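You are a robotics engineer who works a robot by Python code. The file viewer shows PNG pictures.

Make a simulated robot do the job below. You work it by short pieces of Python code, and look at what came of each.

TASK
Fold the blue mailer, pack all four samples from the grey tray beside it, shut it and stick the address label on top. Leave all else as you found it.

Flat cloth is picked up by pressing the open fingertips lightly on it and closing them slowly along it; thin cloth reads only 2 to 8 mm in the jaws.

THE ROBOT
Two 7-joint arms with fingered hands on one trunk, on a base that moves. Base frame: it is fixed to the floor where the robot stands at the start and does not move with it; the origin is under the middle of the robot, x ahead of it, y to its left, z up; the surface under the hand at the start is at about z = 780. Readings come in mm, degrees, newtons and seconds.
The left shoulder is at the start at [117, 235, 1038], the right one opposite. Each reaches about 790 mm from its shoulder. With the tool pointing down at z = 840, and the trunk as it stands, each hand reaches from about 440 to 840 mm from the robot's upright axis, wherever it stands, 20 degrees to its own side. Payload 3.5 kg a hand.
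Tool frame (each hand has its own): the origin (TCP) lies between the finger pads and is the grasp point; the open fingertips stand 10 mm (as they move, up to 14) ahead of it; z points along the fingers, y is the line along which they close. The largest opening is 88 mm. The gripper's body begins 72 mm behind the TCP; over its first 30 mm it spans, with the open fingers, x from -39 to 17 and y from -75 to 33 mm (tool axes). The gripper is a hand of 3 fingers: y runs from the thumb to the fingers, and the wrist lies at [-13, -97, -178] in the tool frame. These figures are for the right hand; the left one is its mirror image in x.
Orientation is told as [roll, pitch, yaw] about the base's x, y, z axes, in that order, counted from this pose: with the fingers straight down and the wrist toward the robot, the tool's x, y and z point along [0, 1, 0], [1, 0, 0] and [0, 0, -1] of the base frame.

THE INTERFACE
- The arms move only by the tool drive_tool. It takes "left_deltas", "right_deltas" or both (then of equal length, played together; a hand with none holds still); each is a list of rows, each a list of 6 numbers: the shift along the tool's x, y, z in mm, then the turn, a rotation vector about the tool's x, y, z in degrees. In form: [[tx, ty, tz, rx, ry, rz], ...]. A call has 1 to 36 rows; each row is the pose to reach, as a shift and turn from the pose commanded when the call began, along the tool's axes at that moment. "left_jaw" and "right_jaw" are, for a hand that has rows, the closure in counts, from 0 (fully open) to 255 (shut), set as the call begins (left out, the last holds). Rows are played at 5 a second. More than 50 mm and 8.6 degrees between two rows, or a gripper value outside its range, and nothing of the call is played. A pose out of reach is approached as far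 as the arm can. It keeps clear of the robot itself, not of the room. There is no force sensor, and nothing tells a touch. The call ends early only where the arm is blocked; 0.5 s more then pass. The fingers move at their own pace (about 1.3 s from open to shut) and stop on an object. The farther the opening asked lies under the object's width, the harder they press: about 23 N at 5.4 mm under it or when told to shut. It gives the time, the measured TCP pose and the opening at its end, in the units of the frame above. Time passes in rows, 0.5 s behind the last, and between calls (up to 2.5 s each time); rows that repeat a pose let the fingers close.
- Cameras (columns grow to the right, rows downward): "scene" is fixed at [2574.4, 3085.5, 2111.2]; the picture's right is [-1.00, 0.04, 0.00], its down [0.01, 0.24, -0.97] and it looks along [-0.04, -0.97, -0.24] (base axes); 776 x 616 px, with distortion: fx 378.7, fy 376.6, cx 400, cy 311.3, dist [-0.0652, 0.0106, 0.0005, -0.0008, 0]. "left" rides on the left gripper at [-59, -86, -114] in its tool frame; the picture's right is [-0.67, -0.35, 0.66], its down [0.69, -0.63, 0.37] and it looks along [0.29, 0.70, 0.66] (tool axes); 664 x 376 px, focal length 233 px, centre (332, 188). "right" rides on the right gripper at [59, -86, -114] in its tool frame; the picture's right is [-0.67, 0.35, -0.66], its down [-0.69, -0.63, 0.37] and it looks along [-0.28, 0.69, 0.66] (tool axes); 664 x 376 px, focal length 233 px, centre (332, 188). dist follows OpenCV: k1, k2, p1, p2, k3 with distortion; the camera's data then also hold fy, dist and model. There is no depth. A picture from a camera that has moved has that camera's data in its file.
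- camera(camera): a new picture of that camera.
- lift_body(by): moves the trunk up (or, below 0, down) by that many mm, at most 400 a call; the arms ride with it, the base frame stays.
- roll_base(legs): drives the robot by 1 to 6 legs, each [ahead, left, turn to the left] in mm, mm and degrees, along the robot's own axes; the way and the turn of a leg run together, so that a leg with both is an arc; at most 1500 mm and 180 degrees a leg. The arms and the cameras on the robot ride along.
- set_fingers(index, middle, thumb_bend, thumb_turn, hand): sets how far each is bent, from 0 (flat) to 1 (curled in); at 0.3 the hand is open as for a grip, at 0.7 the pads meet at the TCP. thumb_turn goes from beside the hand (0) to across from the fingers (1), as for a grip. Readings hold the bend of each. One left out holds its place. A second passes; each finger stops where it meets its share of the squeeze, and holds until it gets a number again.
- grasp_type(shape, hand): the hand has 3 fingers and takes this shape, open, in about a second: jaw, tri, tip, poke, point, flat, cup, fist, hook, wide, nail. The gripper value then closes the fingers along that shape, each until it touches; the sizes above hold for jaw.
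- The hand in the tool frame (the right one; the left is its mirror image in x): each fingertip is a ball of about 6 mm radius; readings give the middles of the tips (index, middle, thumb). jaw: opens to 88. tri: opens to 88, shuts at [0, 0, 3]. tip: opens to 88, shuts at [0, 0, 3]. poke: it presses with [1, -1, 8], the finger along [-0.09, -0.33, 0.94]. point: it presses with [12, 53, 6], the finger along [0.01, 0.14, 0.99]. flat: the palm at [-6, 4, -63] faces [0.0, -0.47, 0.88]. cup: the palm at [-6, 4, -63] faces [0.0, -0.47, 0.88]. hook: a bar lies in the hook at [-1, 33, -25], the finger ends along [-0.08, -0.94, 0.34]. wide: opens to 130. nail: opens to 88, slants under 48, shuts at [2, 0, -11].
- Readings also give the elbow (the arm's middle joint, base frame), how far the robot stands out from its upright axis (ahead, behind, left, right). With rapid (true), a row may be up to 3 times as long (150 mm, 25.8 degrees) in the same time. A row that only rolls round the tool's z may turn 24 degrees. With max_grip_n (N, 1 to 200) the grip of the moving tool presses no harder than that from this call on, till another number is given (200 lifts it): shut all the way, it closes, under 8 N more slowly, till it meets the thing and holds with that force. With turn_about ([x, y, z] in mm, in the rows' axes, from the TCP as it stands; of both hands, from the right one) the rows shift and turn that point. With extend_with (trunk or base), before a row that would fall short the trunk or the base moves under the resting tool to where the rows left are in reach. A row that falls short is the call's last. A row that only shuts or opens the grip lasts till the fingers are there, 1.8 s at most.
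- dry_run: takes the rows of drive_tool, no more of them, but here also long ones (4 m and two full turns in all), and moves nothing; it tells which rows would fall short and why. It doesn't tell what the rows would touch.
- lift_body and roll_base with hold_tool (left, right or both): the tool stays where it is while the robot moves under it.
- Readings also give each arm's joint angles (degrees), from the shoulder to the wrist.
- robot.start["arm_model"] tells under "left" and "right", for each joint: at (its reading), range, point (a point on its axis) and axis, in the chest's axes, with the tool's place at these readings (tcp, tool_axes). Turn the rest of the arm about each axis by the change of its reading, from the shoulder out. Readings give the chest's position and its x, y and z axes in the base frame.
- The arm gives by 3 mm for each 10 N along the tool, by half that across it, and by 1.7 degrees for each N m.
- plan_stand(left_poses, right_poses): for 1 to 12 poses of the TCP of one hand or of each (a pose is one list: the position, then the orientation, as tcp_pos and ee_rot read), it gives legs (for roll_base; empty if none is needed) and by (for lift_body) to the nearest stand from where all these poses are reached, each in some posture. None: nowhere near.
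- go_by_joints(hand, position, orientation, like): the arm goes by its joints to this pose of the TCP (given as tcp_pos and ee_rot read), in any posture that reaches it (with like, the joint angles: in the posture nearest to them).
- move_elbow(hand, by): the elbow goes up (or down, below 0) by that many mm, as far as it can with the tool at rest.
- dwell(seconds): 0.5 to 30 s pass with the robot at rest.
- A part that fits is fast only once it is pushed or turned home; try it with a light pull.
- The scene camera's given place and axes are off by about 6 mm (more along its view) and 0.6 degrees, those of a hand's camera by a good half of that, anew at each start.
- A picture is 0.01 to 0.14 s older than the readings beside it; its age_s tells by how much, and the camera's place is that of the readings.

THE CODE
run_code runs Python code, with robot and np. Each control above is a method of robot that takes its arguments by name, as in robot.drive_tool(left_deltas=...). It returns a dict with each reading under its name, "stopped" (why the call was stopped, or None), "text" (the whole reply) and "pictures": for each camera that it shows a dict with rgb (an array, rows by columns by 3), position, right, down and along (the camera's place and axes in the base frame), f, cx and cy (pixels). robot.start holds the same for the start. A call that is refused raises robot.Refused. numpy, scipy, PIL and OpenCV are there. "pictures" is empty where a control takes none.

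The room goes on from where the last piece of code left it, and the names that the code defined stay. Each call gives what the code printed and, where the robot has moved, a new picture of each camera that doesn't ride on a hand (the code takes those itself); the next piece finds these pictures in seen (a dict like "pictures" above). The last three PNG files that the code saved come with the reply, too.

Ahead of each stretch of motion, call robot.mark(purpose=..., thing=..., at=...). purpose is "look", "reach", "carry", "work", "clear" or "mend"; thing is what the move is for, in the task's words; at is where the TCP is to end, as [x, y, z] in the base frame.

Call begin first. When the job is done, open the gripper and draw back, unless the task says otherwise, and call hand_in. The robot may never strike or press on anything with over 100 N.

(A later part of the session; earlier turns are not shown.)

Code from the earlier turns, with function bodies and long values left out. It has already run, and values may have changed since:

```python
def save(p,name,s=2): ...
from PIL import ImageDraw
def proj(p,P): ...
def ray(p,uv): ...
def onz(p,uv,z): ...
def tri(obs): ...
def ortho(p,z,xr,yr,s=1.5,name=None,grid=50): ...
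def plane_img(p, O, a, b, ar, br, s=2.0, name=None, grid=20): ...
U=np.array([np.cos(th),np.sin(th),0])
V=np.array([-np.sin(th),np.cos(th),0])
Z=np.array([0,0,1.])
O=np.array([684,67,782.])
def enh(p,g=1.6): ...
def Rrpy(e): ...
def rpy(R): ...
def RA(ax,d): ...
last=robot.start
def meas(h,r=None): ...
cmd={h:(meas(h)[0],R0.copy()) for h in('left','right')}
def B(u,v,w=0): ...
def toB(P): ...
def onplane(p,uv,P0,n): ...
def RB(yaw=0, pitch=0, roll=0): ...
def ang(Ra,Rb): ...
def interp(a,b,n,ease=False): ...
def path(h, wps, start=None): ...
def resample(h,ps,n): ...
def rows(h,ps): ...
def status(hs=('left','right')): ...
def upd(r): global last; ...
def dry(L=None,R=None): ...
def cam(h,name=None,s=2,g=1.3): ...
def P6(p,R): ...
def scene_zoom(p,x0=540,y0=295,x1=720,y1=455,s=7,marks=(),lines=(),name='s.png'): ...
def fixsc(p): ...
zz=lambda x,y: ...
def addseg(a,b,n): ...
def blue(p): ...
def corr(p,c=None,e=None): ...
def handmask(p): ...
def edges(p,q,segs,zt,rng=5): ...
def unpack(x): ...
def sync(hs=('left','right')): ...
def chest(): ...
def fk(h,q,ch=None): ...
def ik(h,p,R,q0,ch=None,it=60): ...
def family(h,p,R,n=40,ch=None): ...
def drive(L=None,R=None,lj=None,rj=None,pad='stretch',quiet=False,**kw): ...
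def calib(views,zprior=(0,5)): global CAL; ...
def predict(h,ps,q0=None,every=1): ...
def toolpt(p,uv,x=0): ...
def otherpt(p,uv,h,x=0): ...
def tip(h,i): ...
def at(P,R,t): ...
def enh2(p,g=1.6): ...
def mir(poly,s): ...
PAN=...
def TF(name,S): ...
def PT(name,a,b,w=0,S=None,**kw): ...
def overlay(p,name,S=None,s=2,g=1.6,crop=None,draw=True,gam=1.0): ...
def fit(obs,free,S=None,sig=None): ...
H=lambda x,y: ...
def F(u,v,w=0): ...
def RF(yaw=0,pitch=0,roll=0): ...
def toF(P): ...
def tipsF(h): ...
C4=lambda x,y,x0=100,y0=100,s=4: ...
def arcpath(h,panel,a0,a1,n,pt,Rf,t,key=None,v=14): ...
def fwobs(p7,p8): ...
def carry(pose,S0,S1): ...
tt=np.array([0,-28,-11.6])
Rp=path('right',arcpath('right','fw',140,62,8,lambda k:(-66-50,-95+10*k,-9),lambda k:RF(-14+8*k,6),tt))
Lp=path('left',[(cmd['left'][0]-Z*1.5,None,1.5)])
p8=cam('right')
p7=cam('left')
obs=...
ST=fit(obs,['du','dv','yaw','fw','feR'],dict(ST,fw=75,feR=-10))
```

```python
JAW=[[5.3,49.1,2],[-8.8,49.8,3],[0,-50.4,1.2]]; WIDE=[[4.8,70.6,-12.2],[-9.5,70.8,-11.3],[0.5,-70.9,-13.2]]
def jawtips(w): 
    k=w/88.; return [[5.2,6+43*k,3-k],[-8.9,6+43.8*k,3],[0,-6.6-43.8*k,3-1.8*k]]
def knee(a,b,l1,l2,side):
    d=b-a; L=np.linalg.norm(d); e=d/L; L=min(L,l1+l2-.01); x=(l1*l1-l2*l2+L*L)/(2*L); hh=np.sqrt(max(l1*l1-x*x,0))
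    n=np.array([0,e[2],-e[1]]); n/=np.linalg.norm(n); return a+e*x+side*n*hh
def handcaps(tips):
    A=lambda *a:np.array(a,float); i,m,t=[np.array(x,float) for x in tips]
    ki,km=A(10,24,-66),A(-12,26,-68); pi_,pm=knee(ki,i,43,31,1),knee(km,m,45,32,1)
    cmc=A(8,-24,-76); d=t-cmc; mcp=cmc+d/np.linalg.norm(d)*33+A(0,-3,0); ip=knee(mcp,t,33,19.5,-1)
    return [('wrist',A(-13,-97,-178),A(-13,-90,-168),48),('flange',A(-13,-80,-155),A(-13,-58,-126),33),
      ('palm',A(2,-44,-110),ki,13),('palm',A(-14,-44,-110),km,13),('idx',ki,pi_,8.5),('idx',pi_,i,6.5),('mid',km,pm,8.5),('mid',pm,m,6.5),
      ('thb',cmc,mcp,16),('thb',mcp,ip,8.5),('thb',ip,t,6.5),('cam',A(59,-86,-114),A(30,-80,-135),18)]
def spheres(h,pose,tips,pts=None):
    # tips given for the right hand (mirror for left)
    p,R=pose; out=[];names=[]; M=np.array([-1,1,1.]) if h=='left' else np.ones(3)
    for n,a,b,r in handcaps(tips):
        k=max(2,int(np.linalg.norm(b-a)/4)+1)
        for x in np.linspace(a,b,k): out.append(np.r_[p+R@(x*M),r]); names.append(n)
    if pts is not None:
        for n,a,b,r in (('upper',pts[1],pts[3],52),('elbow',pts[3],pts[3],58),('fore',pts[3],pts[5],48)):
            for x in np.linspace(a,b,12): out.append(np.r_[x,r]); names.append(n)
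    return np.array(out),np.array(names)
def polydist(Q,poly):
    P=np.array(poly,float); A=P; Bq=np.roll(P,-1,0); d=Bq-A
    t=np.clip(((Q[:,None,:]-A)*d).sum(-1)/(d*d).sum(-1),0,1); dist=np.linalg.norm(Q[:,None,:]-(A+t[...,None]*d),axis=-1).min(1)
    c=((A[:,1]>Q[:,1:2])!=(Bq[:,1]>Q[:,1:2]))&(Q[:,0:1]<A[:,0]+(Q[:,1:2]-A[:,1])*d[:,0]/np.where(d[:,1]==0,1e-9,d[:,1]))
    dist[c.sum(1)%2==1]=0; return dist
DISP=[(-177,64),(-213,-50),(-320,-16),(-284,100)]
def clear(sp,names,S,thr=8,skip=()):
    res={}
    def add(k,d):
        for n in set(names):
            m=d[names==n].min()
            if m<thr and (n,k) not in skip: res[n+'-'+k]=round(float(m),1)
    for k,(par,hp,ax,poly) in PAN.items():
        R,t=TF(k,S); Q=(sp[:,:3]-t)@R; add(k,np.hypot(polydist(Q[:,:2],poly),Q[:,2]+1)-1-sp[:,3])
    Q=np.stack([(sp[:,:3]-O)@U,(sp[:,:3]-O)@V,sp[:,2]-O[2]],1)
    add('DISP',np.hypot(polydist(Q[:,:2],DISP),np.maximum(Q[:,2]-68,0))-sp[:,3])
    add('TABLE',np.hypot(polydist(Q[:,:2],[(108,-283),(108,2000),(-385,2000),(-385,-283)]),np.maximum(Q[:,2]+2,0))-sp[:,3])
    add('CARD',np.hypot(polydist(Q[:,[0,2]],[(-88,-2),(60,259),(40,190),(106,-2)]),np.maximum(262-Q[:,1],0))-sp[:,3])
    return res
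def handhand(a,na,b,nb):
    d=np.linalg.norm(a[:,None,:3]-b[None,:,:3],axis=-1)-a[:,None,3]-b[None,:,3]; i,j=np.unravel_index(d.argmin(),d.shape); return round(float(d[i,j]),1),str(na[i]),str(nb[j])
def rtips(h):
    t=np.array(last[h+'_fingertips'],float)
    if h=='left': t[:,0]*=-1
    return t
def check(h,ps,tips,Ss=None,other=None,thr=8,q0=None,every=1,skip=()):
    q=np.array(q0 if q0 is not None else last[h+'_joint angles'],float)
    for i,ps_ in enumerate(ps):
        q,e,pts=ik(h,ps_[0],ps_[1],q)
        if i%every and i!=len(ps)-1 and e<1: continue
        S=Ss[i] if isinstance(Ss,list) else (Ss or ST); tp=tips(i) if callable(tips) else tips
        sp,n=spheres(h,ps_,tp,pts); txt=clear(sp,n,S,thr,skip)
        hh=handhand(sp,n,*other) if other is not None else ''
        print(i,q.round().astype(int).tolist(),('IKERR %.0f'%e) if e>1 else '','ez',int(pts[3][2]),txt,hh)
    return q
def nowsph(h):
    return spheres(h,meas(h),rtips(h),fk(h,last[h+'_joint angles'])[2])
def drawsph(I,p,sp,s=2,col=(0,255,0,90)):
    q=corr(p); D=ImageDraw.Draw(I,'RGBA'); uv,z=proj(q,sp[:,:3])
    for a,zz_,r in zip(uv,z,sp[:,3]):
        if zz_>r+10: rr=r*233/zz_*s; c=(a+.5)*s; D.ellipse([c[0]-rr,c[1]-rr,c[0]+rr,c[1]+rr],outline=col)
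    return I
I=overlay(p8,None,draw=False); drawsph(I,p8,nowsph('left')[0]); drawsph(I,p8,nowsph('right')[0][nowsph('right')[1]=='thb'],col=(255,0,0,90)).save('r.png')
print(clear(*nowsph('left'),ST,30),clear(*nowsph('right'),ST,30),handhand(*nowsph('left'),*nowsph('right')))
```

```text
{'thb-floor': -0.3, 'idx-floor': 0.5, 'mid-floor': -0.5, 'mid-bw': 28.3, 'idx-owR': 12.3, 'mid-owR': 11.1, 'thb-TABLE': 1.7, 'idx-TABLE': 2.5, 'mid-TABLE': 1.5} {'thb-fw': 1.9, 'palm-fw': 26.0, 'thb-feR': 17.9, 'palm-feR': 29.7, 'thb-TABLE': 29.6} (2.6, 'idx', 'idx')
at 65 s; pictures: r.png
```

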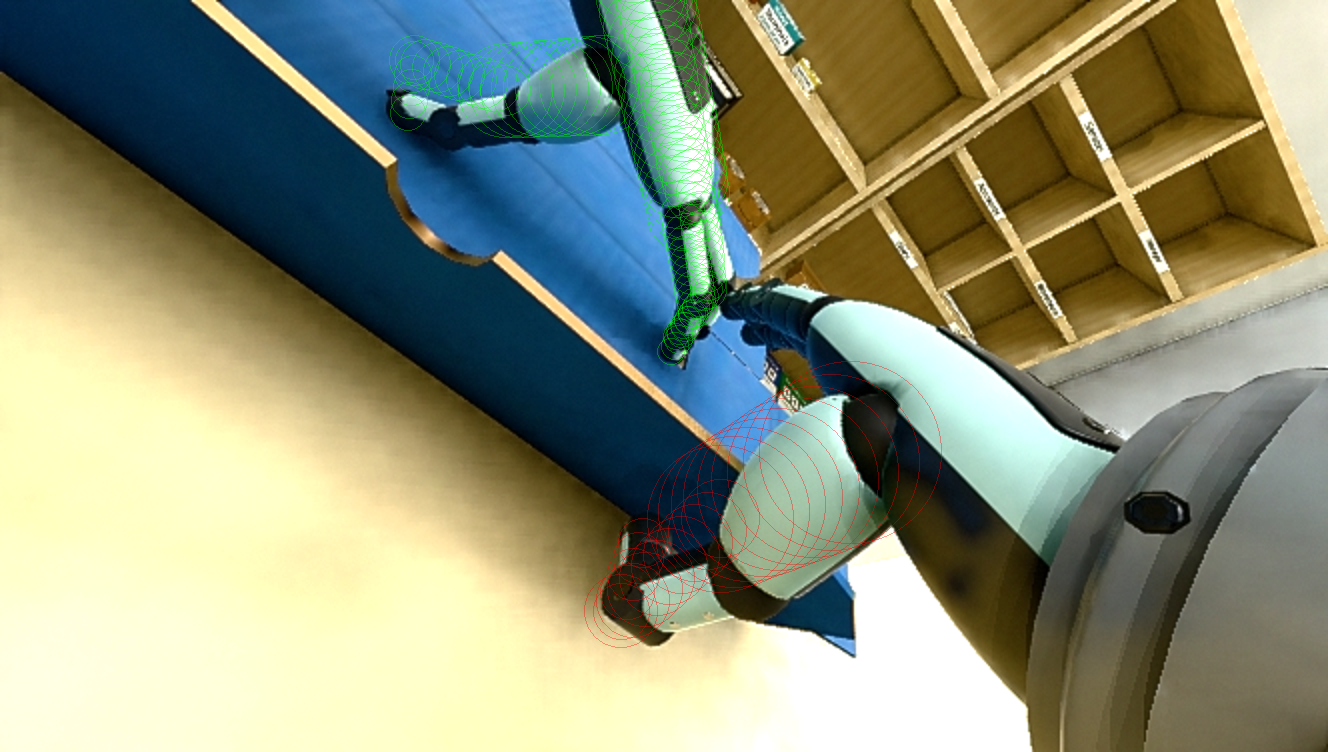

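```python
def handcaps(tips):
    A=lambda *a:np.array(a,float); i,m,t=[np.array(x,float) for x in tips]
    ki,km=A(10,24,-66),A(-12,26,-68); pi_,pm=knee(ki,i,43,31,1),knee(km,m,45,32,1)
    cmc=A(6,-20,-68); mcp=A(2+t[0]*0.45,np.interp(t[1],[-70,-45,-7],[-36,-35,-20]),np.interp(t[1],[-45,-7],[-44,-40]))
    if t[2]<-8 and t[1]>-40 and t[0]<10: mcp=A(1,-38,-46)
    ip=knee(mcp,t,30,18.5,1 if t[1]<-56 else -1)
    return [('wrist',A(-13,-97,-178),A(-13,-90,-168),48),('flange',A(-13,-80,-155),A(-13,-58,-126),33),
      ('palm',A(2,-44,-110),ki,13),('palm',A(-14,-44,-110),km,13),('idx',ki,pi_,8.5),('idx',pi_,i,6.5),('mid',km,pm,8.5),('mid',pm,m,6.5),
      ('thb',cmc,(cmc+mcp)/2,15),('thb',(cmc+mcp)/2,mcp,11),('thb',mcp,ip,8.5),('thb',ip,t,6.5),('cam',A(59,-86,-114),A(30,-80,-135),18)]
sync(['right'])
Rg=RF(0,13); Pg=PT('fw',-66-47,-78,-1)
robot.mark(purpose='reach',thing='blue mailer',at=Pg.tolist())
Lp=path('left',[(cmd['left'][0]+Z*16+V*25,None,8)])
Rp=path('right',[(Pg-U*6,Rg,10)])
check('right',Rp,rtips('right'),other=nowsph('left'))
drive(L=Lp,R=Rp)
r=robot.grasp_type(shape='jaw',hand='right'); upd(r)
drive(R=path('right',[(Pg,Rg,4)]),rj=255,max_grip_n=15); print(tipsF('right'),last['right_fingertips'])
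```

```text
0 [139, 57, -95, 114, -143, 90, -112]  ez 1030 {} (8.0, 'idx', 'idx')
1 [140, 58, -95, 116, -145, 89, -112]  ez 1032 {} (13.6, 'idx', 'palm')
2 [140, 59, -94, 118, -146, 89, -111]  ez 1035 {} (15.8, 'idx', 'palm')
{"left joints allow a turn about the tool's z of": [20.0, -160.0], "right joints allow a turn about the tool's z of": [320.0, -50.0]}
t 67.1
left B [ 40.2 -26.8   4.3] err(B) [ 0.9 -1.2 -4. ] aerr [-0.   0.1 -0. ] w 130.2 tips [[52.3, -95.5, 17.0], [66.1, -93.5, 16.0], [23.0, 41.7, 15.7]] q [116.0, 41.0, -63.0, 53.0, 138.0, -88.0, -22.0] elb [474.0, 286.0, 917.0]
right B [ -52.  -124.5   43.8] err(B) [-1.2 -0.7 -1. ] aerr [-0.1 -0.2  0.1] w 88.4 tips [[15.4, -102.4, 76.4], [26.4, -117.7, 73.9], [-81.3, -129.9, 48.9]] q [141.0, 59.0, -94.0, 119.0, -147.0, 90.0, -111.0] elb [425.0, -346.0, 1040.0]
{"right joints allow a turn about the tool's z of": [320.0, -50.0]}
t 68.9
right B [ -44.6 -124.5   45.9] err(B) [ 0.2 -0.7  1.1] aerr [-0.1 -0.   0.2] w 61.1 tips [[-11.7, -112.6, 51.3], [-5.0, -125.7, 51.8], [-78.1, -131.2, 34.5]] q [141.0, 59.0, -94.0, 118.0, -146.0, 89.0, -112.0] elb [426.0, -347.0, 1037.0]
[[-42.1, -73.5, 51.3], [-38.0, -87.6, 51.8], [-110.7, -78.7, 34.5]] [[5.1, 34.9, 2.5], [-9.0, 38.9, 2.9], [0.1, -35.8, 3.4]]
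at 69 s; pictures: scene
```

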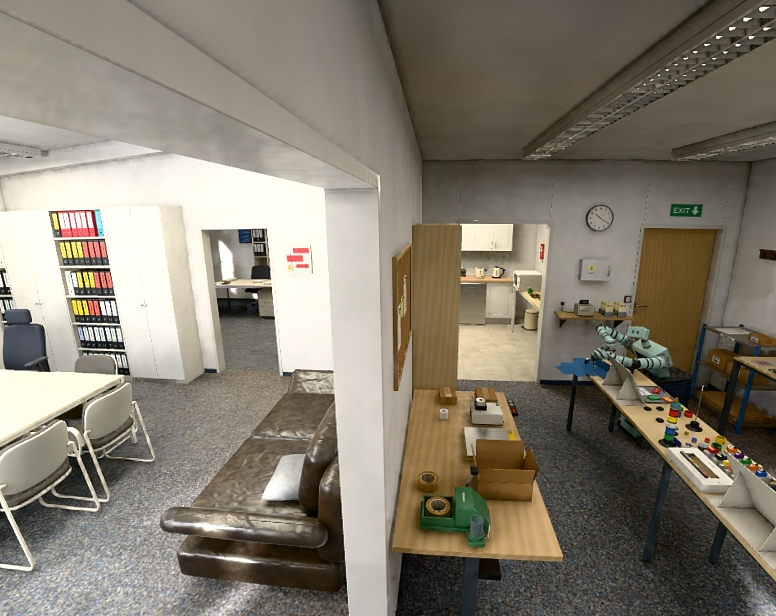

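```python
sync(['left'])
drive(R=[cmd['right']],rj=255); print(last['right_fingertips'])
S2=dict(ST,du=-38,dv=-68,yaw=2)
Rp=path('right',[carry(cmd['right'],ST,S2)+(12,)])
Rl=RA(TF('floor',S2)[0][:,1],-10)@RB(2-66,1)
Lh=(PT('floor',-17,22,8,S=S2),Rl)
Lp=resample('left',path('left',[Lh]),len(Rp))
Ss=[dict(ST,**{k:ST[k]+(S2[k]-ST[k])*(i+1)/len(Rp) for k in('du','dv','yaw')}) for i in range(len(Rp))]
check('left',Lp,WIDE,Ss,thr=12); check('right',Rp,jawtips(2),Ss,thr=12,every=3)
print(dry(Lp,Rp)['text'][:20])
```

```text
{"right joints allow a turn about the tool's z of": [320.0, -50.0]}
t 71.7
right B [ -44.7 -124.6   45.7] err(B) [ 0.1 -0.8  0.9] aerr [-0.1  0.1  0.1] w 0.0 tips [[-43.8, -118.9, 42.7], [-39.0, -131.6, 44.5], [-51.5, -125.6, 42.4]] q [141.0, 59.0, -94.0, 118.0, -146.0, 89.0, -112.0] elb [426.0, -347.0, 1037.0]
[[5.4, 1.3, 3.4], [-7.9, 3.8, 2.1], [0.4, -7.4, 1.7]]
0 [114, 45, -63, 63, 134, -82, -18]  ez 914 {'thb-floor': 9.4, 'mid-floor': 11.5, 'thb-TABLE': 11.4} 
1 [113, 49, -64, 73, 129, -76, -13]  ez 915 {'thb-floor': 9.3, 'thb-TABLE': 11.3} 
2 [112, 53, -65, 82, 124, -71, -8]  ez 918 {'thb-floor': 9.1, 'thb-TABLE': 11.1} 
3 [112, 56, -66, 90, 119, -67, -2]  ez 921 {'thb-floor': 8.9, 'thb-TABLE': 10.9} 
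4 [112, 59, -67, 97, 113, -64, 4]  ez 926 {'thb-floor': 8.6, 'thb-TABLE': 10.6} 
5 [113, 61, -68, 103, 107, -61, 11]  ez 931 {'thb-floor': 8.2, 'thb-TABLE': 10.2} 
0 [141, 59, -95, 120, -147, 91, -110]  ez 1038 {'thb-fw': -0.0, 'idx-fw': -0.4, 'mid-fw': -0.4} 
3 [144, 59, -96, 126, -148, 99, -104]  ez 1051 {'thb-fw': -0.1, 'idx-fw': -0.3, 'mid-fw': -0.3} 
5 [146, 58, -96, 130, -148, 105, -101]  ez 1060 {'thb-fw': 0.1, 'idx-fw': -0.5, 'mid-fw': -0.5} 
every row is in reach
left fingertips at the last pose, as now bent (base frame): [[637.0, -39.0, 807.0], [650.0, -36.0, 808.0], [599.0, 97.0, 797.0]]
right fingertips at the last pose, as now bent (base frame): [[556.0, -60.0, 823.0], [556.0, -73.0, 825.0], [546.0, -64.0, 822.0]]
every row is in reac
at 72 s; pictures: scene
```

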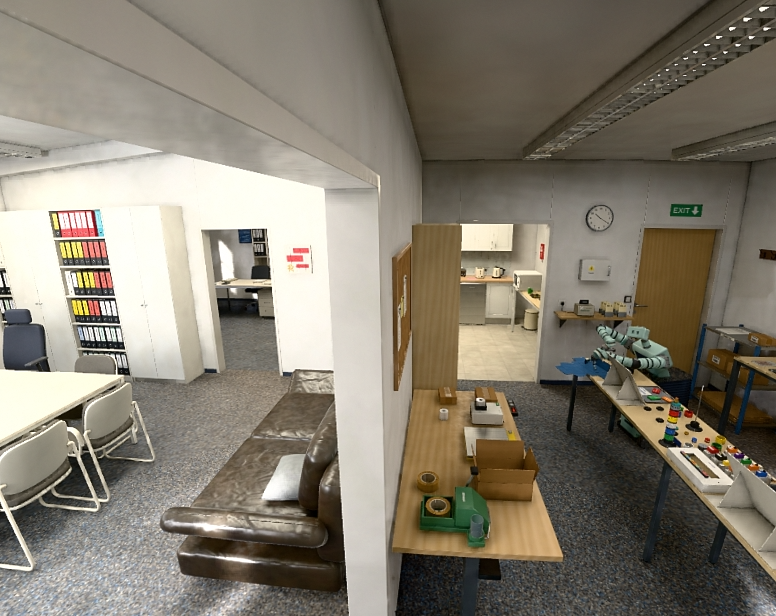

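```python
def mt(h,tips):
    t=np.array(tips,float).copy()
    if h=='left': t[:,0]*=-1
    return t
def holdpose(h,u,v,yaw,roll,w,S=None,tips=WIDE):
    S=S or ST; t=mt(h,tips); best=None
    for p in np.arange(-6,6,0.1):
        R=RB(yaw+S['yaw'],p,roll); z=(t@R.T)[:,2]; e=abs(min(z[0],z[1])-z[2])
        if best is None or e<best[0]: best=(e,R,z[2])
    return (PT('floor',u,v,6+w-best[2],S=S),best[1])
Lh=holdpose('left',-17,22,-66,10,10,S2)
Lp=resample('left',path('left',[Lh]),len(Rp))
check('left',Lp,WIDE,Ss,thr=14,every=5)
robot.mark(purpose='carry',thing='blue mailer',at=Rp[-1][0].tolist())
drive(L=Lp,R=Rp)
p8=cam('right'); p7=cam('left'); overlay(p7,'l.png',S=S2);overlay(p8,'r.png',S=S2);
```

```text
0 [114, 45, -64, 63, 134, -82, -18]  ez 915 {'thb-floor': 9.6, 'idx-floor': 10.5, 'mid-floor': 9.9, 'thb-TABLE': 11.6, 'idx-TABLE': 12.5, 'mid-TABLE': 11.9} 
5 [115, 59, -70, 102, 108, -65, 14]  ez 939 {'thb-floor': 9.5, 'idx-floor': 9.5, 'mid-floor': 11.1, 'thb-fw': 13.5, 'thb-TABLE': 11.5, 'idx-TABLE': 11.5, 'mid-TABLE': 13.1} 
{"left joints allow a turn about the tool's z of": [80.0, -70.0], "right joints allow a turn about the tool's z of": [310.0, -70.0]}
t 74.0
left B [-57.7 -46.3   5.8] err(B) [-2.   0.3  1.8] aerr [ 0.2 -0.2 -0.3] w 130.2 tips [[-33.8, -112.1, 17.0], [-20.7, -107.3, 18.5], [-90.5, 16.2, 17.4]] q [116.0, 60.0, -70.0, 103.0, 108.0, -66.0, 14.0] elb [443.0, 374.0, 943.0]
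right B [-110.4 -149.6   45.1] err(B) [ 1.6 -1.   0.3] aerr [-0.2 -0.2  0.4] w 0.0 tips [[-109.1, -144.4, 42.4], [-106.4, -157.9, 44.9], [-117.3, -150.8, 41.0]] q [147.0, 59.0, -96.0, 131.0, -148.0, 105.0, -101.0] elb [412.0, -341.0, 1064.0]
at 74 s; pictures: scene, l.png, r.png
```

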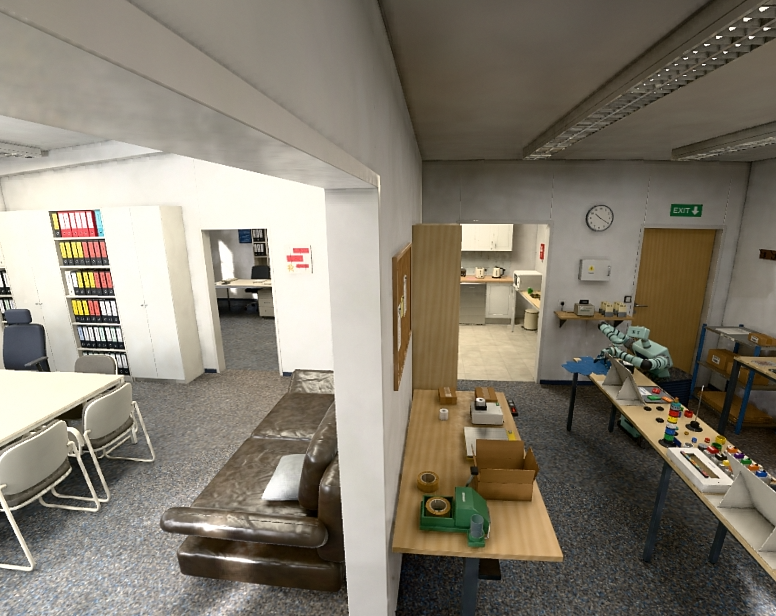

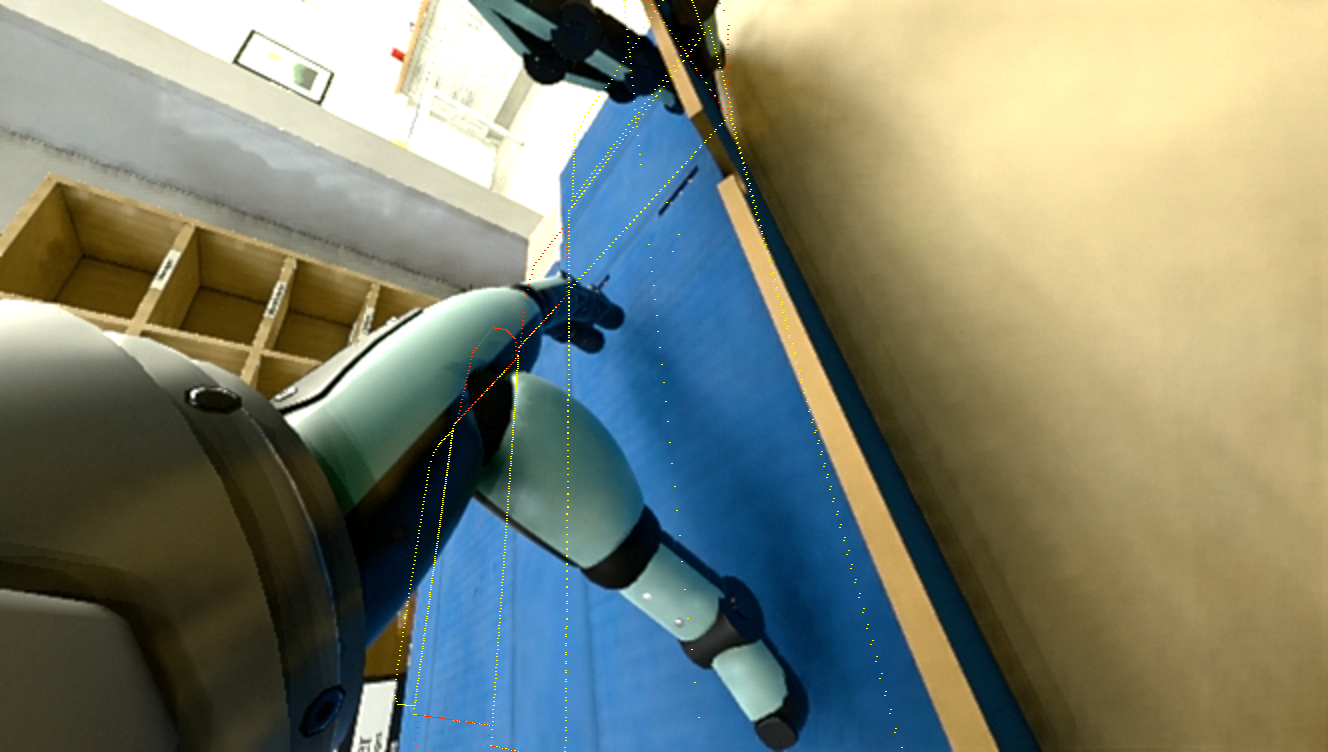

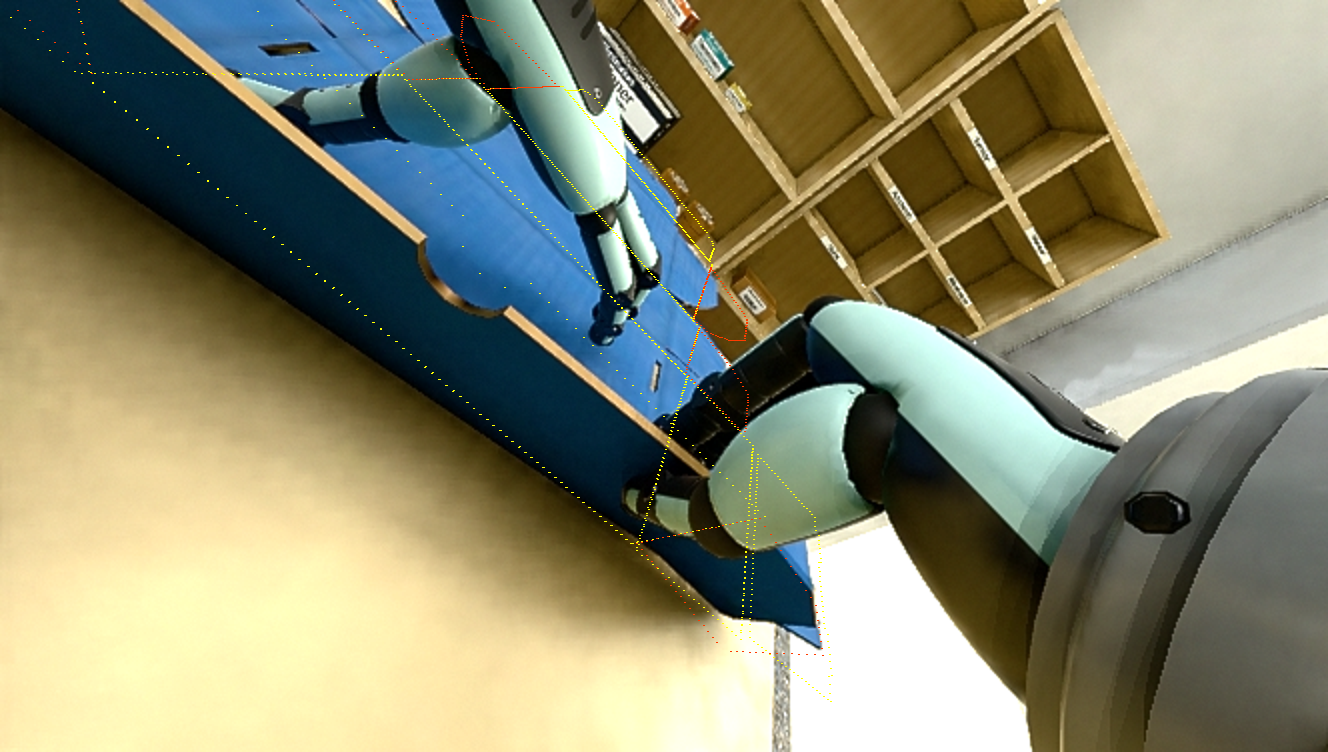

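```python
obs=[(p7,H(698,167),'floor',(-49,-107)),(p7,H(659,213),'floor',(-21,-107)),(p7,H(560,178),'iwR',(60,-253)),(p7,H(718,186),'fw',(-134,11)),(p7,H(688,117),'fw',(-134,-11)),(p7,H(951,750),'fw',(-134,11),(-134,109)),(p7,H(1040,750),'fw',(-66,-100,-2),(-66,100,-2)),
(p8,H(428,237),'fw',(-134,11)),(p8,H(511,305),'fw',(-134,-11)),(p8,H(137,0),'fw',(-134,11),(-134,109)),(p8,H(821,648),'iwR',(-60,-253)),(p8,H(0,108),'fw',(-66,-100,-2),(-66,100,-2)),(p8,H(600,515),'fw',(-66,-100,-2),(-66,100,-2)),(p8,H(816,626),'feR',(-117,-171)),(p8,H(258,47),'floor',(21,110))]
ST=fit(obs,['du','dv','yaw','fw','feR'],S2); print(tipsF('left'),tipsF('right')); print(clear(*nowsph('left'),ST,20))
overlay(p7,'l.png');overlay(p8,'r.png');
```

```text
{'du': np.float64(-48.3), 'dv': np.float64(-57.9), 'yaw': np.float64(9.7), 'fw': np.float64(72.7), 'feR': np.float64(-10.1)} res [-0.5 -0.2 -0.7  0.8 -0.8 -1.1 -2.4 -0.9 -1.2  0.2 -1.3 -1.3 -2.5  1.9
 -2.1  2.2  1.7  0.2  0.1  1.  -0.2  0.6  0.1 -2.4  0.8]
[[5.2, -55.9, 17.0], [18.9, -53.4, 18.5], [-29.1, 80.1, 17.4]] [[-74.5, -75.0, 42.4], [-74.0, -88.8, 44.9], [-83.6, -80.0, 41.0]]
{'thb-floor': 10.9, 'idx-floor': 10.5, 'mid-floor': 12.0, 'thb-TABLE': 12.9, 'idx-TABLE': 12.5, 'mid-TABLE': 14.0}
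at 74 s; pictures: l.png, r.png
```

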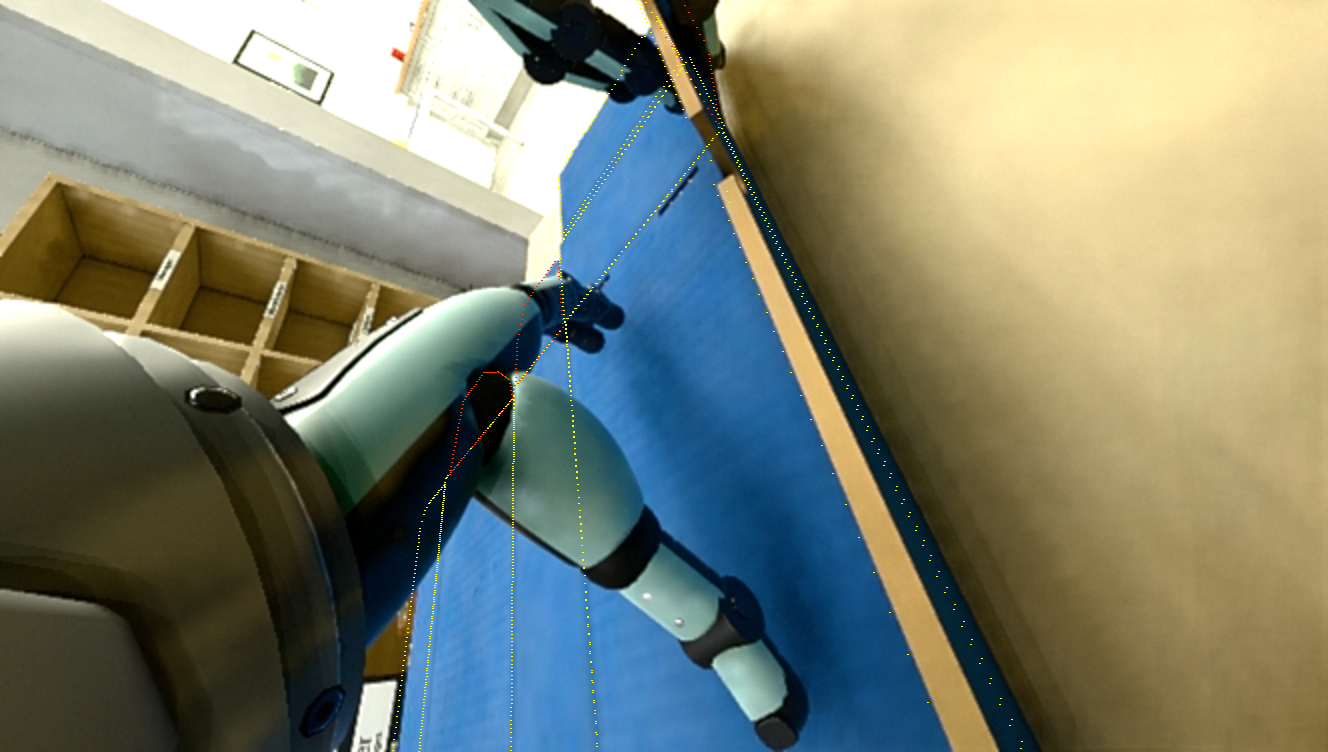

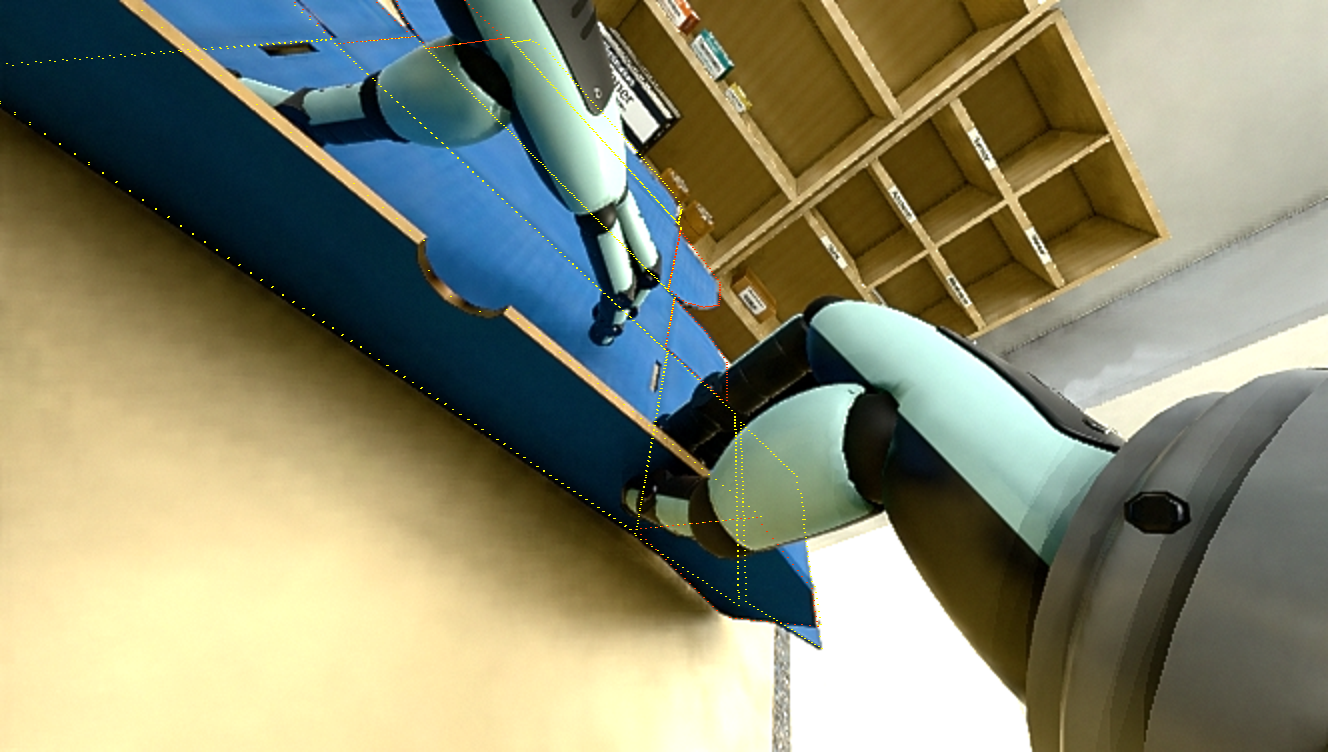

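```python
p,R=cmd['right']
Rp=path('right',[(p-V*3,RA(Z,-10)@R,2)]); Rp=resample('right',Rp,4)
drive(R=Rp)
p8=cam('right'); p7=cam('left')
S2=dict(ST,du=-36,dv=-74,yaw=0.5); overlay(p7,'l.png',S=S2);overlay(p8,'r.png',S=S2);
```

```text
{"right joints allow a turn about the tool's z of": [80.0, -70.0]}
t 75.7
right B [-109.8 -151.7   44.1] err(B) [ 2.2 -0.  -0.7] aerr [0.  0.  0.1] w 0.0 tips [[-108.4, -149.7, 41.0], [-107.3, -160.5, 43.8], [-118.3, -152.2, 39.6]] q [149.0, 54.0, -98.0, 128.0, -147.0, 113.0, -97.0] elb [417.0, -317.0, 1072.0]
at 76 s; pictures: scene, l.png, r.png
```

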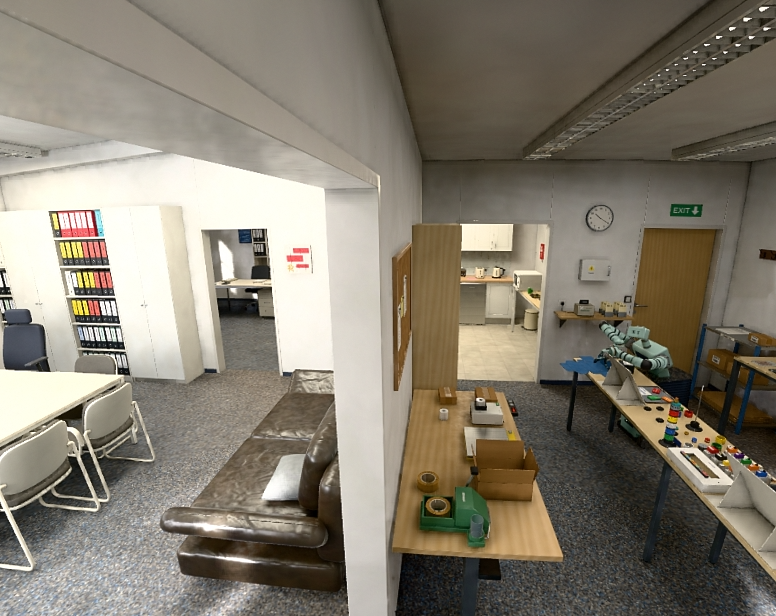

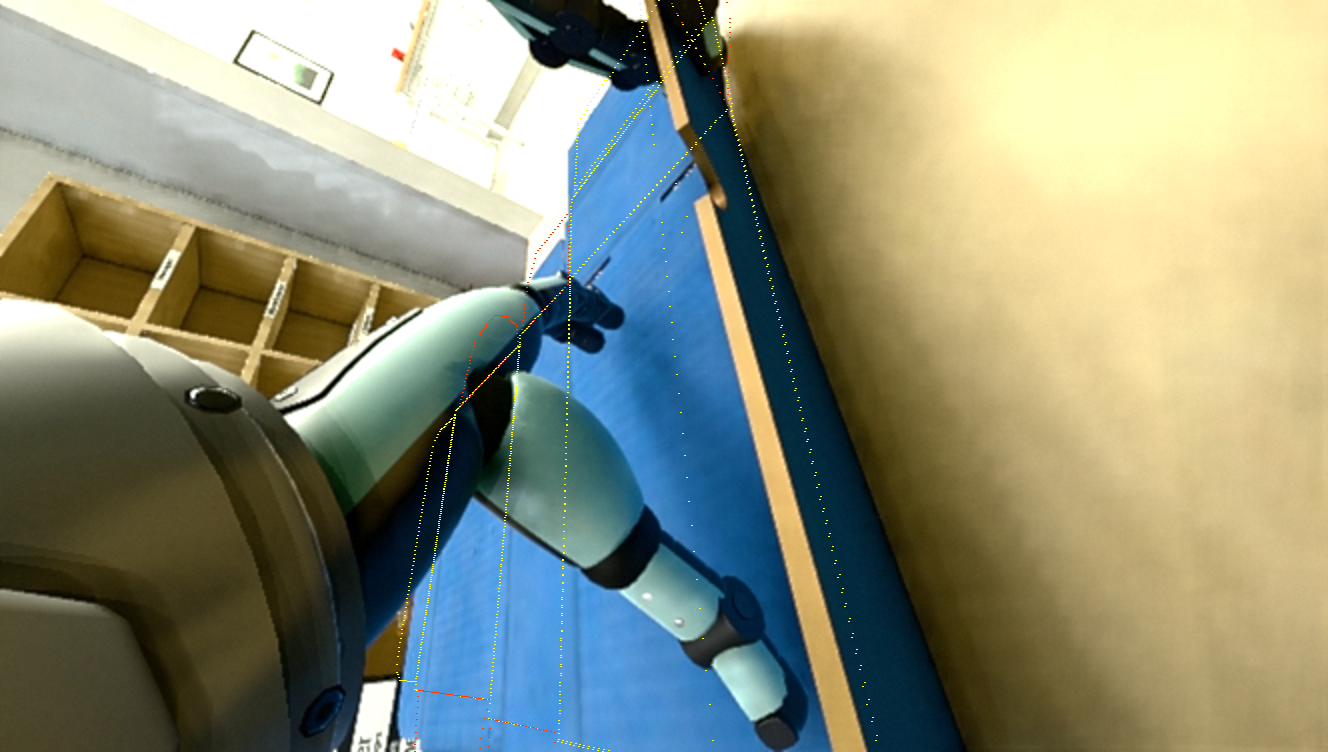

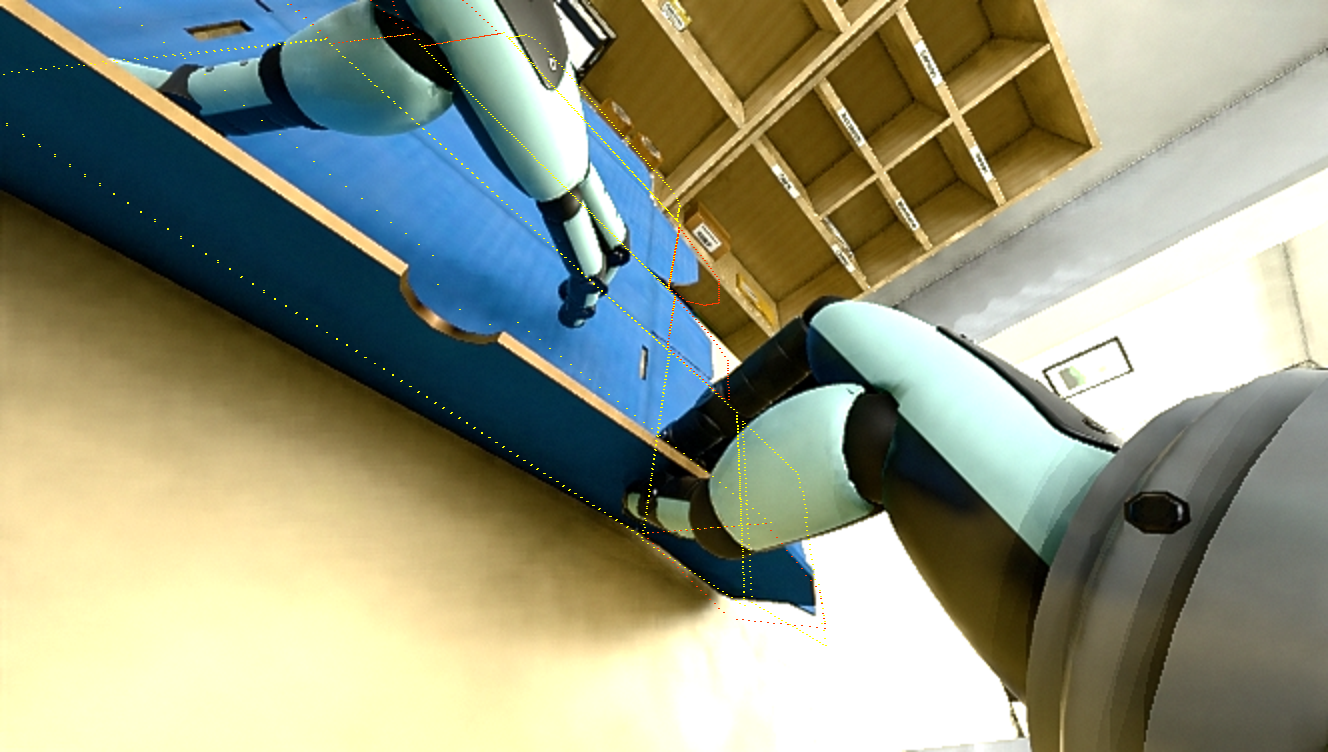

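```python
obs=[(p7,H(693,165),'floor',(-21,-107)),(p7,H(568,150),'iwR',(60,-253)),(p7,H(694,204),'fw',(-134,11)),(p7,H(677,131),'fw',(-134,-11)),(p7,H(833,750),'fw',(-134,11),(-134,109)),(p7,H(966,750),'fw',(-66,-100,-2),(-66,100,-2)),
(p8,H(408,264),'fw',(-134,11)),(p8,H(502,332),'fw',(-134,-11)),(p8,H(31,0),'fw',(-134,11),(-134,109)),(p8,H(0,190),'fw',(-66,-100,-2),(-66,100,-2)),(p8,H(600,513),'fw',(-66,-100,-2),(-66,100,-2)),(p8,H(815,609),'feR',(-117,-171)),(p8,H(187,29),'floor',(21,110)),(p8,H(646,345),'floor',(49,-107))]
obs[0]=(p7,H(693,165),'floor',(-49,-107))
ST=fit(obs,['du','dv','yaw','fw','feR'],S2); print(tipsF('left'),tipsF('right')); print(clear(*nowsph('left'),ST,20))
```

```text
{'du': np.float64(-41.3), 'dv': np.float64(-65.0), 'yaw': np.float64(5.5), 'fw': np.float64(71.1), 'feR': np.float64(-12.0)} res [ 2.4 -3.8 -0.9  1.4 -0.9 -0.8 -1.5 -0.7 -1.6 -3.5 -0.9  2.  -0.3  0.6
  2.5 -1.5 -2.   0.6  0.1 -3.4 -1.   0.3  0.7]
[[2.9, -47.3, 16.9], [16.4, -43.8, 18.3], [-41.4, 85.8, 17.3]] [[-74.9, -78.0, 41.0], [-74.8, -88.8, 43.8], [-85.0, -79.5, 39.6]]
{'thb-floor': 10.8, 'idx-floor': 10.4, 'mid-floor': 11.8, 'thb-TABLE': 12.8, 'idx-TABLE': 12.4, 'mid-TABLE': 13.8}
at 76 s; pictures: none, as the robot has not moved
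```

```python
ST['fw']=76
def jawcount(w): return int(round(255*(1-w/88.)))
def pairpos(h,tips): t=mt(h,tips); return (t[0]+t[1])/2
def earwp(h,ear,phi,Rh,tips,re=42,rw=40,gap=0,S=None,**kw):
    S=dict(S or ST,**kw); S[ear]=phi; su=-1 if ear[0]=='f' else 1; sv=1 if ear[-1]=='L' else -1
    R,t=TF(ear,S); n=-R[:,2]; rho=6+7*abs(n@Rh[:,0])
    c=t+R@np.array([su*(66+rw),sv*(109+re),-2-rho-gap]); return (at(c,Rh,pairpos(h,tips)),Rh),S
tp=jawtips(56); Rh=RF(8,2)
p0=cmd['right'][0]
start,_=earwp('right','feR',-12,Rh,tp,gap=8)
wps=[(p0+Z*6,None,6),(p0+Z*40-V*15,RF(0,8),20),(start[0]+Z*42,Rh,25),start+(15,)]
P1=path('right',wps); Ss=[ST]*len(P1); P2=[]
for phi in np.linspace(-8,118,12):
    w,S=earwp('right','feR',phi,Rh,tp,fw=76+6*np.cos(np.radians(phi))); P2.append(w); Ss.append(S)
Lh=holdpose('left',-19,21,-69,10,-5.5)
Lp=path('left',[Lh+(5,)])
oth=spheres('left',Lh,WIDE)
check('right',P1+P2,tp,Ss,other=oth,thr=6)
print(toF(P2[-1][0]),[toF(P2[-1][0]+Rh@np.array(t)) for t in tp])
r=dry(Lp,P1+P2)
```

```text
0 [149, 54, -98, 127, -147, 112, -98]  ez 1072 {} (47.2, 'idx', 'idx')
1 [149, 60, -94, 128, -142, 106, -105]  ez 1070 {} (57.7, 'idx', 'idx')
2 [148, 66, -91, 128, -136, 100, -113]  ez 1066 {} (69.6, 'idx', 'idx')
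3 [148, 70, -90, 131, -134, 99, -115]  ez 1062 {} (82.4, 'idx', 'idx')
4 [148, 74, -89, 134, -132, 98, -117]  ez 1058 {} (96.7, 'idx', 'idx')
5 [147, 78, -88, 137, -129, 96, -119]  ez 1053 {} (112.2, 'idx', 'idx')
6 [147, 82, -87, 140, -126, 95, -122]  ez 1047 {} (128.5, 'idx', 'idx')
7 [145, 82, -88, 141, -128, 94, -120]  ez 1043 {'mid-feR': 3.5} (124.6, 'idx', 'idx')
8 [123, 79, -66, 142, -138, 107, -127]  ez 990 {'idx-feR': 3.2, 'mid-feR': -0.7} (120.2, 'idx', 'idx')
9 [97, 67, -37, 142, -162, 135, -148]  ez 894 {'idx-feR': -2.0, 'mid-feR': -4.5} (116.0, 'idx', 'idx')
10 [97, 67, -37, 139, -161, 133, -150]  ez 893 {'idx-feR': -5.5, 'mid-feR': -6.7} (111.1, 'idx', 'idx')
11 [96, 67, -36, 137, -161, 132, -152]  ez 891 {'idx-feR': -7.3, 'mid-feR': -6.7} (108.3, 'idx', 'idx')
12 [96, 67, -36, 136, -161, 131, -153]  ez 890 {'idx-feR': -7.3, 'mid-feR': -6.8} (105.4, 'idx', 'idx')
13 [96, 67, -36, 134, -161, 130, -153]  ez 890 {'idx-feR': -7.2, 'mid-feR': -3.6} (102.3, 'idx', 'idx')
14 [96, 66, -37, 133, -161, 129, -154]  ez 890 {'idx-feR': -7.0, 'mid-feR': -0.3} (98.4, 'idx', 'idx')
15 [97, 65, -38, 131, -162, 129, -154]  ez 890 {'idx-feR': -7.0, 'mid-feR': 2.8} (93.3, 'idx', 'idx')
16 [98, 64, -39, 130, -162, 129, -154]  ez 891 {'idx-feR': -6.6} (87.4, 'idx', 'idx')
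17 [99, 63, -40, 129, -162, 129, -154]  ez 894 {'idx-feR': -4.8} (80.7, 'idx', 'idx')
18 [101, 62, -42, 127, -162, 128, -153]  ez 898 {'idx-feR': -3.1} (73.4, 'idx', 'idx')
19 [103, 61, -43, 126, -162, 128, -153]  ez 902 {'idx-feR': -1.5} (65.6, 'idx', 'idx')
20 [105, 60, -45, 126, -162, 128, -151]  ez 906 {'idx-feR': -0.6} (57.9, 'idx', 'idx')
21 [106, 59, -47, 125, -162, 128, -150]  ez 910 {'idx-feR': -0.6} (50.6, 'idx', 'idx')
[ -69.6 -104.1   51.4] [array([-37.2, -94.3,  50.2]), array([ -34.7, -108.2,   49.6]), array([-103.7, -108.9,   48.3])]
every row is in reach
left fingertips at the last pose, as now bent (base frame): [[632.0, -38.0, 782.0], [645.0, -35.0, 783.0], [592.0, 97.0, 782.0]]
right fingertips at the last pose, as now bent (base frame): [[561.0, -91.0, 829.0], [566.0, -102.0, 831.0], [552.0, -96.0, 830.0]]
at 76 s; pictures: scene
```

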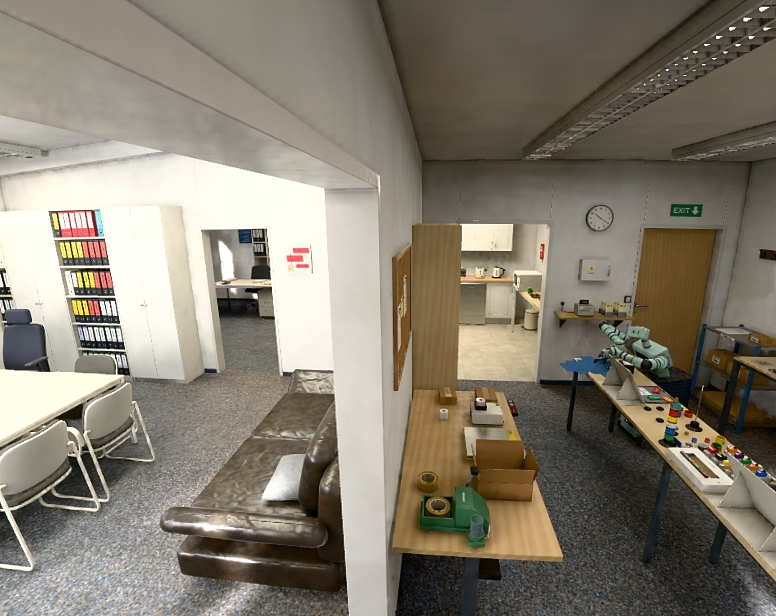

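```python
def earpath(h,ear,phis,Rf,tp,fwf,gapf,**kw):
    P=[];Ss=[]; wall=ear[0]+'w'
    for k,phi in zip(np.linspace(0,1,len(phis)),phis):
        w,S=earwp(h,ear,phi,Rf(k),tp,gap=gapf(phi),**{wall:fwf(phi)},**kw); P.append(w); Ss.append(S)
    return P,Ss
Rf=lambda k:RF(np.interp(k,[0,.45,1],[35,35,5]),np.interp(k,[0,1],[-4,2]))
start,_=earwp('right','feR',-12,Rf(0),tp,gap=14)
wps=[(p0+Z*6,None,6),(p0+Z*40-V*15,RF(0,8),20),(start[0]+Z*42,Rf(0),25),start+(15,)]
P1=path('right',wps)
P2,Ss2=earpath('right','feR',np.linspace(-8,118,12),Rf,tp,lambda p:76+6*np.cos(np.radians(p)),lambda p:np.interp(p,[0,60,100],[5,5,0]))
check('right',P1+P2,tp,[ST]*len(P1)+Ss2,other=oth,thr=6)
r=dry(Lp,P1+P2)
```

```text
0 [149, 54, -98, 127, -147, 112, -98]  ez 1072 {} (47.2, 'idx', 'idx')
1 [149, 60, -94, 128, -142, 106, -105]  ez 1070 {} (57.7, 'idx', 'idx')
2 [148, 66, -91, 128, -136, 100, -113]  ez 1066 {} (69.6, 'idx', 'idx')
3 [147, 72, -89, 130, -132, 95, -120]  ez 1057 {} (79.7, 'idx', 'idx')
4 [145, 77, -87, 132, -126, 90, -127]  ez 1048 {} (91.4, 'idx', 'idx')
5 [144, 82, -86, 134, -120, 85, -136]  ez 1040 {} (104.7, 'idx', 'idx')
6 [143, 86, -85, 134, -113, 81, -145]  ez 1032 {} (117.4, 'idx', 'palm')
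7 [142, 90, -84, 134, -105, 78, -156]  ez 1026 {} (130.2, 'idx', 'palm')
8 [140, 90, -85, 136, -107, 76, -154]  ez 1022 {} (126.3, 'idx', 'palm')
9 [138, 90, -86, 137, -109, 74, -152]  ez 1018 {'mid-feR': 1.9} (122.4, 'idx', 'idx')
10 [137, 90, -87, 138, -112, 73, -150]  ez 1014 {'mid-feR': -4.7} (118.6, 'idx', 'idx')
11 [137, 90, -87, 135, -110, 73, -154]  ez 1014 {'idx-feR': 2.4, 'mid-feR': -7.0} (112.9, 'idx', 'idx')
12 [136, 90, -88, 133, -110, 72, -155]  ez 1012 {'idx-feR': -0.7, 'mid-feR': -6.7} (110.9, 'idx', 'idx')
13 [136, 90, -88, 131, -110, 71, -157]  ez 1012 {'idx-feR': -3.1, 'mid-feR': -7.0} (107.7, 'idx', 'idx')
14 [135, 89, -88, 130, -110, 70, -157]  ez 1011 {'idx-feR': -4.6, 'mid-feR': -5.9} (103.3, 'idx', 'idx')
15 [135, 88, -88, 128, -110, 69, -158]  ez 1011 {'idx-feR': -5.8, 'mid-feR': -4.4} (98.5, 'idx', 'idx')
16 [135, 88, -88, 127, -110, 69, -157]  ez 1011 {'idx-feR': -5.2, 'mid-feR': -1.1} (94.7, 'idx', 'idx')
17 [136, 86, -88, 127, -115, 71, -150]  ez 1015 {'idx-feR': -3.8, 'mid-feR': 4.0} (90.5, 'idx', 'idx')
18 [137, 83, -89, 127, -119, 75, -143]  ez 1019 {'idx-feR': -3.6} (83.9, 'idx', 'idx')
19 [138, 80, -89, 127, -123, 78, -136]  ez 1024 {'idx-feR': -2.4} (75.6, 'idx', 'idx')
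20 [139, 76, -90, 127, -127, 83, -130]  ez 1030 {'idx-feR': -1.5} (66.5, 'idx', 'idx')
21 [141, 72, -90, 126, -130, 87, -124]  ez 1036 {'idx-feR': -0.6} (58.0, 'idx', 'idx')
22 [142, 68, -91, 126, -132, 92, -118]  ez 1043 {'idx-feR': -0.6} (50.4, 'idx', 'idx')
every row is in reach
left fingertips at the last pose, as now bent (base frame): [[632.0, -38.0, 782.0], [645.0, -35.0, 783.0], [592.0, 97.0, 782.0]]
right fingertips at the last pose, as now bent (base frame): [[561.0, -89.0, 829.0], [565.0, -100.0, 831.0], [552.0, -93.0, 830.0]]
at 76 s; pictures: scene
```

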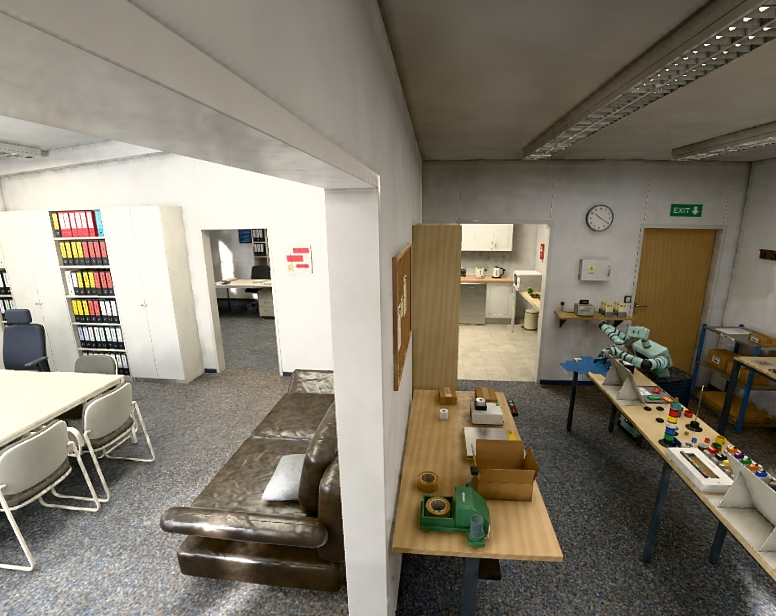

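```python
robot.mark(purpose='reach',thing='blue mailer',at=start[0].tolist())
drive(L=Lp,R=[cmd['right']]+P1,rj=jawcount(56),pad='hold',quiet=True)
robot.mark(purpose='work',thing='blue mailer',at=P2[-1][0].tolist())
drive(R=P2); status(['left']); print(tipsF('right'),last['right_fingertips'])
p8=cam('right'); p7=cam('left'); overlay(p7,'l.png',S=Ss2[-1]);overlay(p8,'r.png',S=Ss2[-1]);
```

```text
{"left joints allow a turn about the tool's z of": [90.0, -140.0], "right joints allow a turn about the tool's z of": [360.0, -10.0]}
{"right joints allow a turn about the tool's z of": [330.0, -40.0]}
t 81.9
right B [-100.7 -175.7   50.5] err(B) [ 0.3 -2.4 -0.8] aerr [-0.1 -0.2 -0.6] w 56.3 tips [[-67.8, -165.4, 48.1], [-65.1, -180.2, 48.4], [-134.7, -181.3, 47.0]] q [142.0, 69.0, -90.0, 126.0, -133.0, 93.0, -118.0] elb [397.0, -389.0, 1043.0]
left B [-61.9 -44.6  -6. ] err(B) [0.3 1.2 5.5] aerr [-0.1  0.4  0. ] w 129.5 tips [[-37.7, -110.8, 5.5], [-23.9, -105.1, 6.7], [-95.4, 17.5, 5.5]] q [114.0, 60.0, -70.0, 104.0, 106.0, -65.0, 16.0] elb [440.0, 382.0, 937.0]
[[-36.0, -97.5, 48.1], [-34.7, -112.4, 48.4], [-104.0, -107.0, 47.0]] [[4.5, 34.1, 3.7], [-10.5, 34.2, 3.4], [0.3, -34.5, 2.2]]
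at 82 s; pictures: scene, l.png, r.png
```

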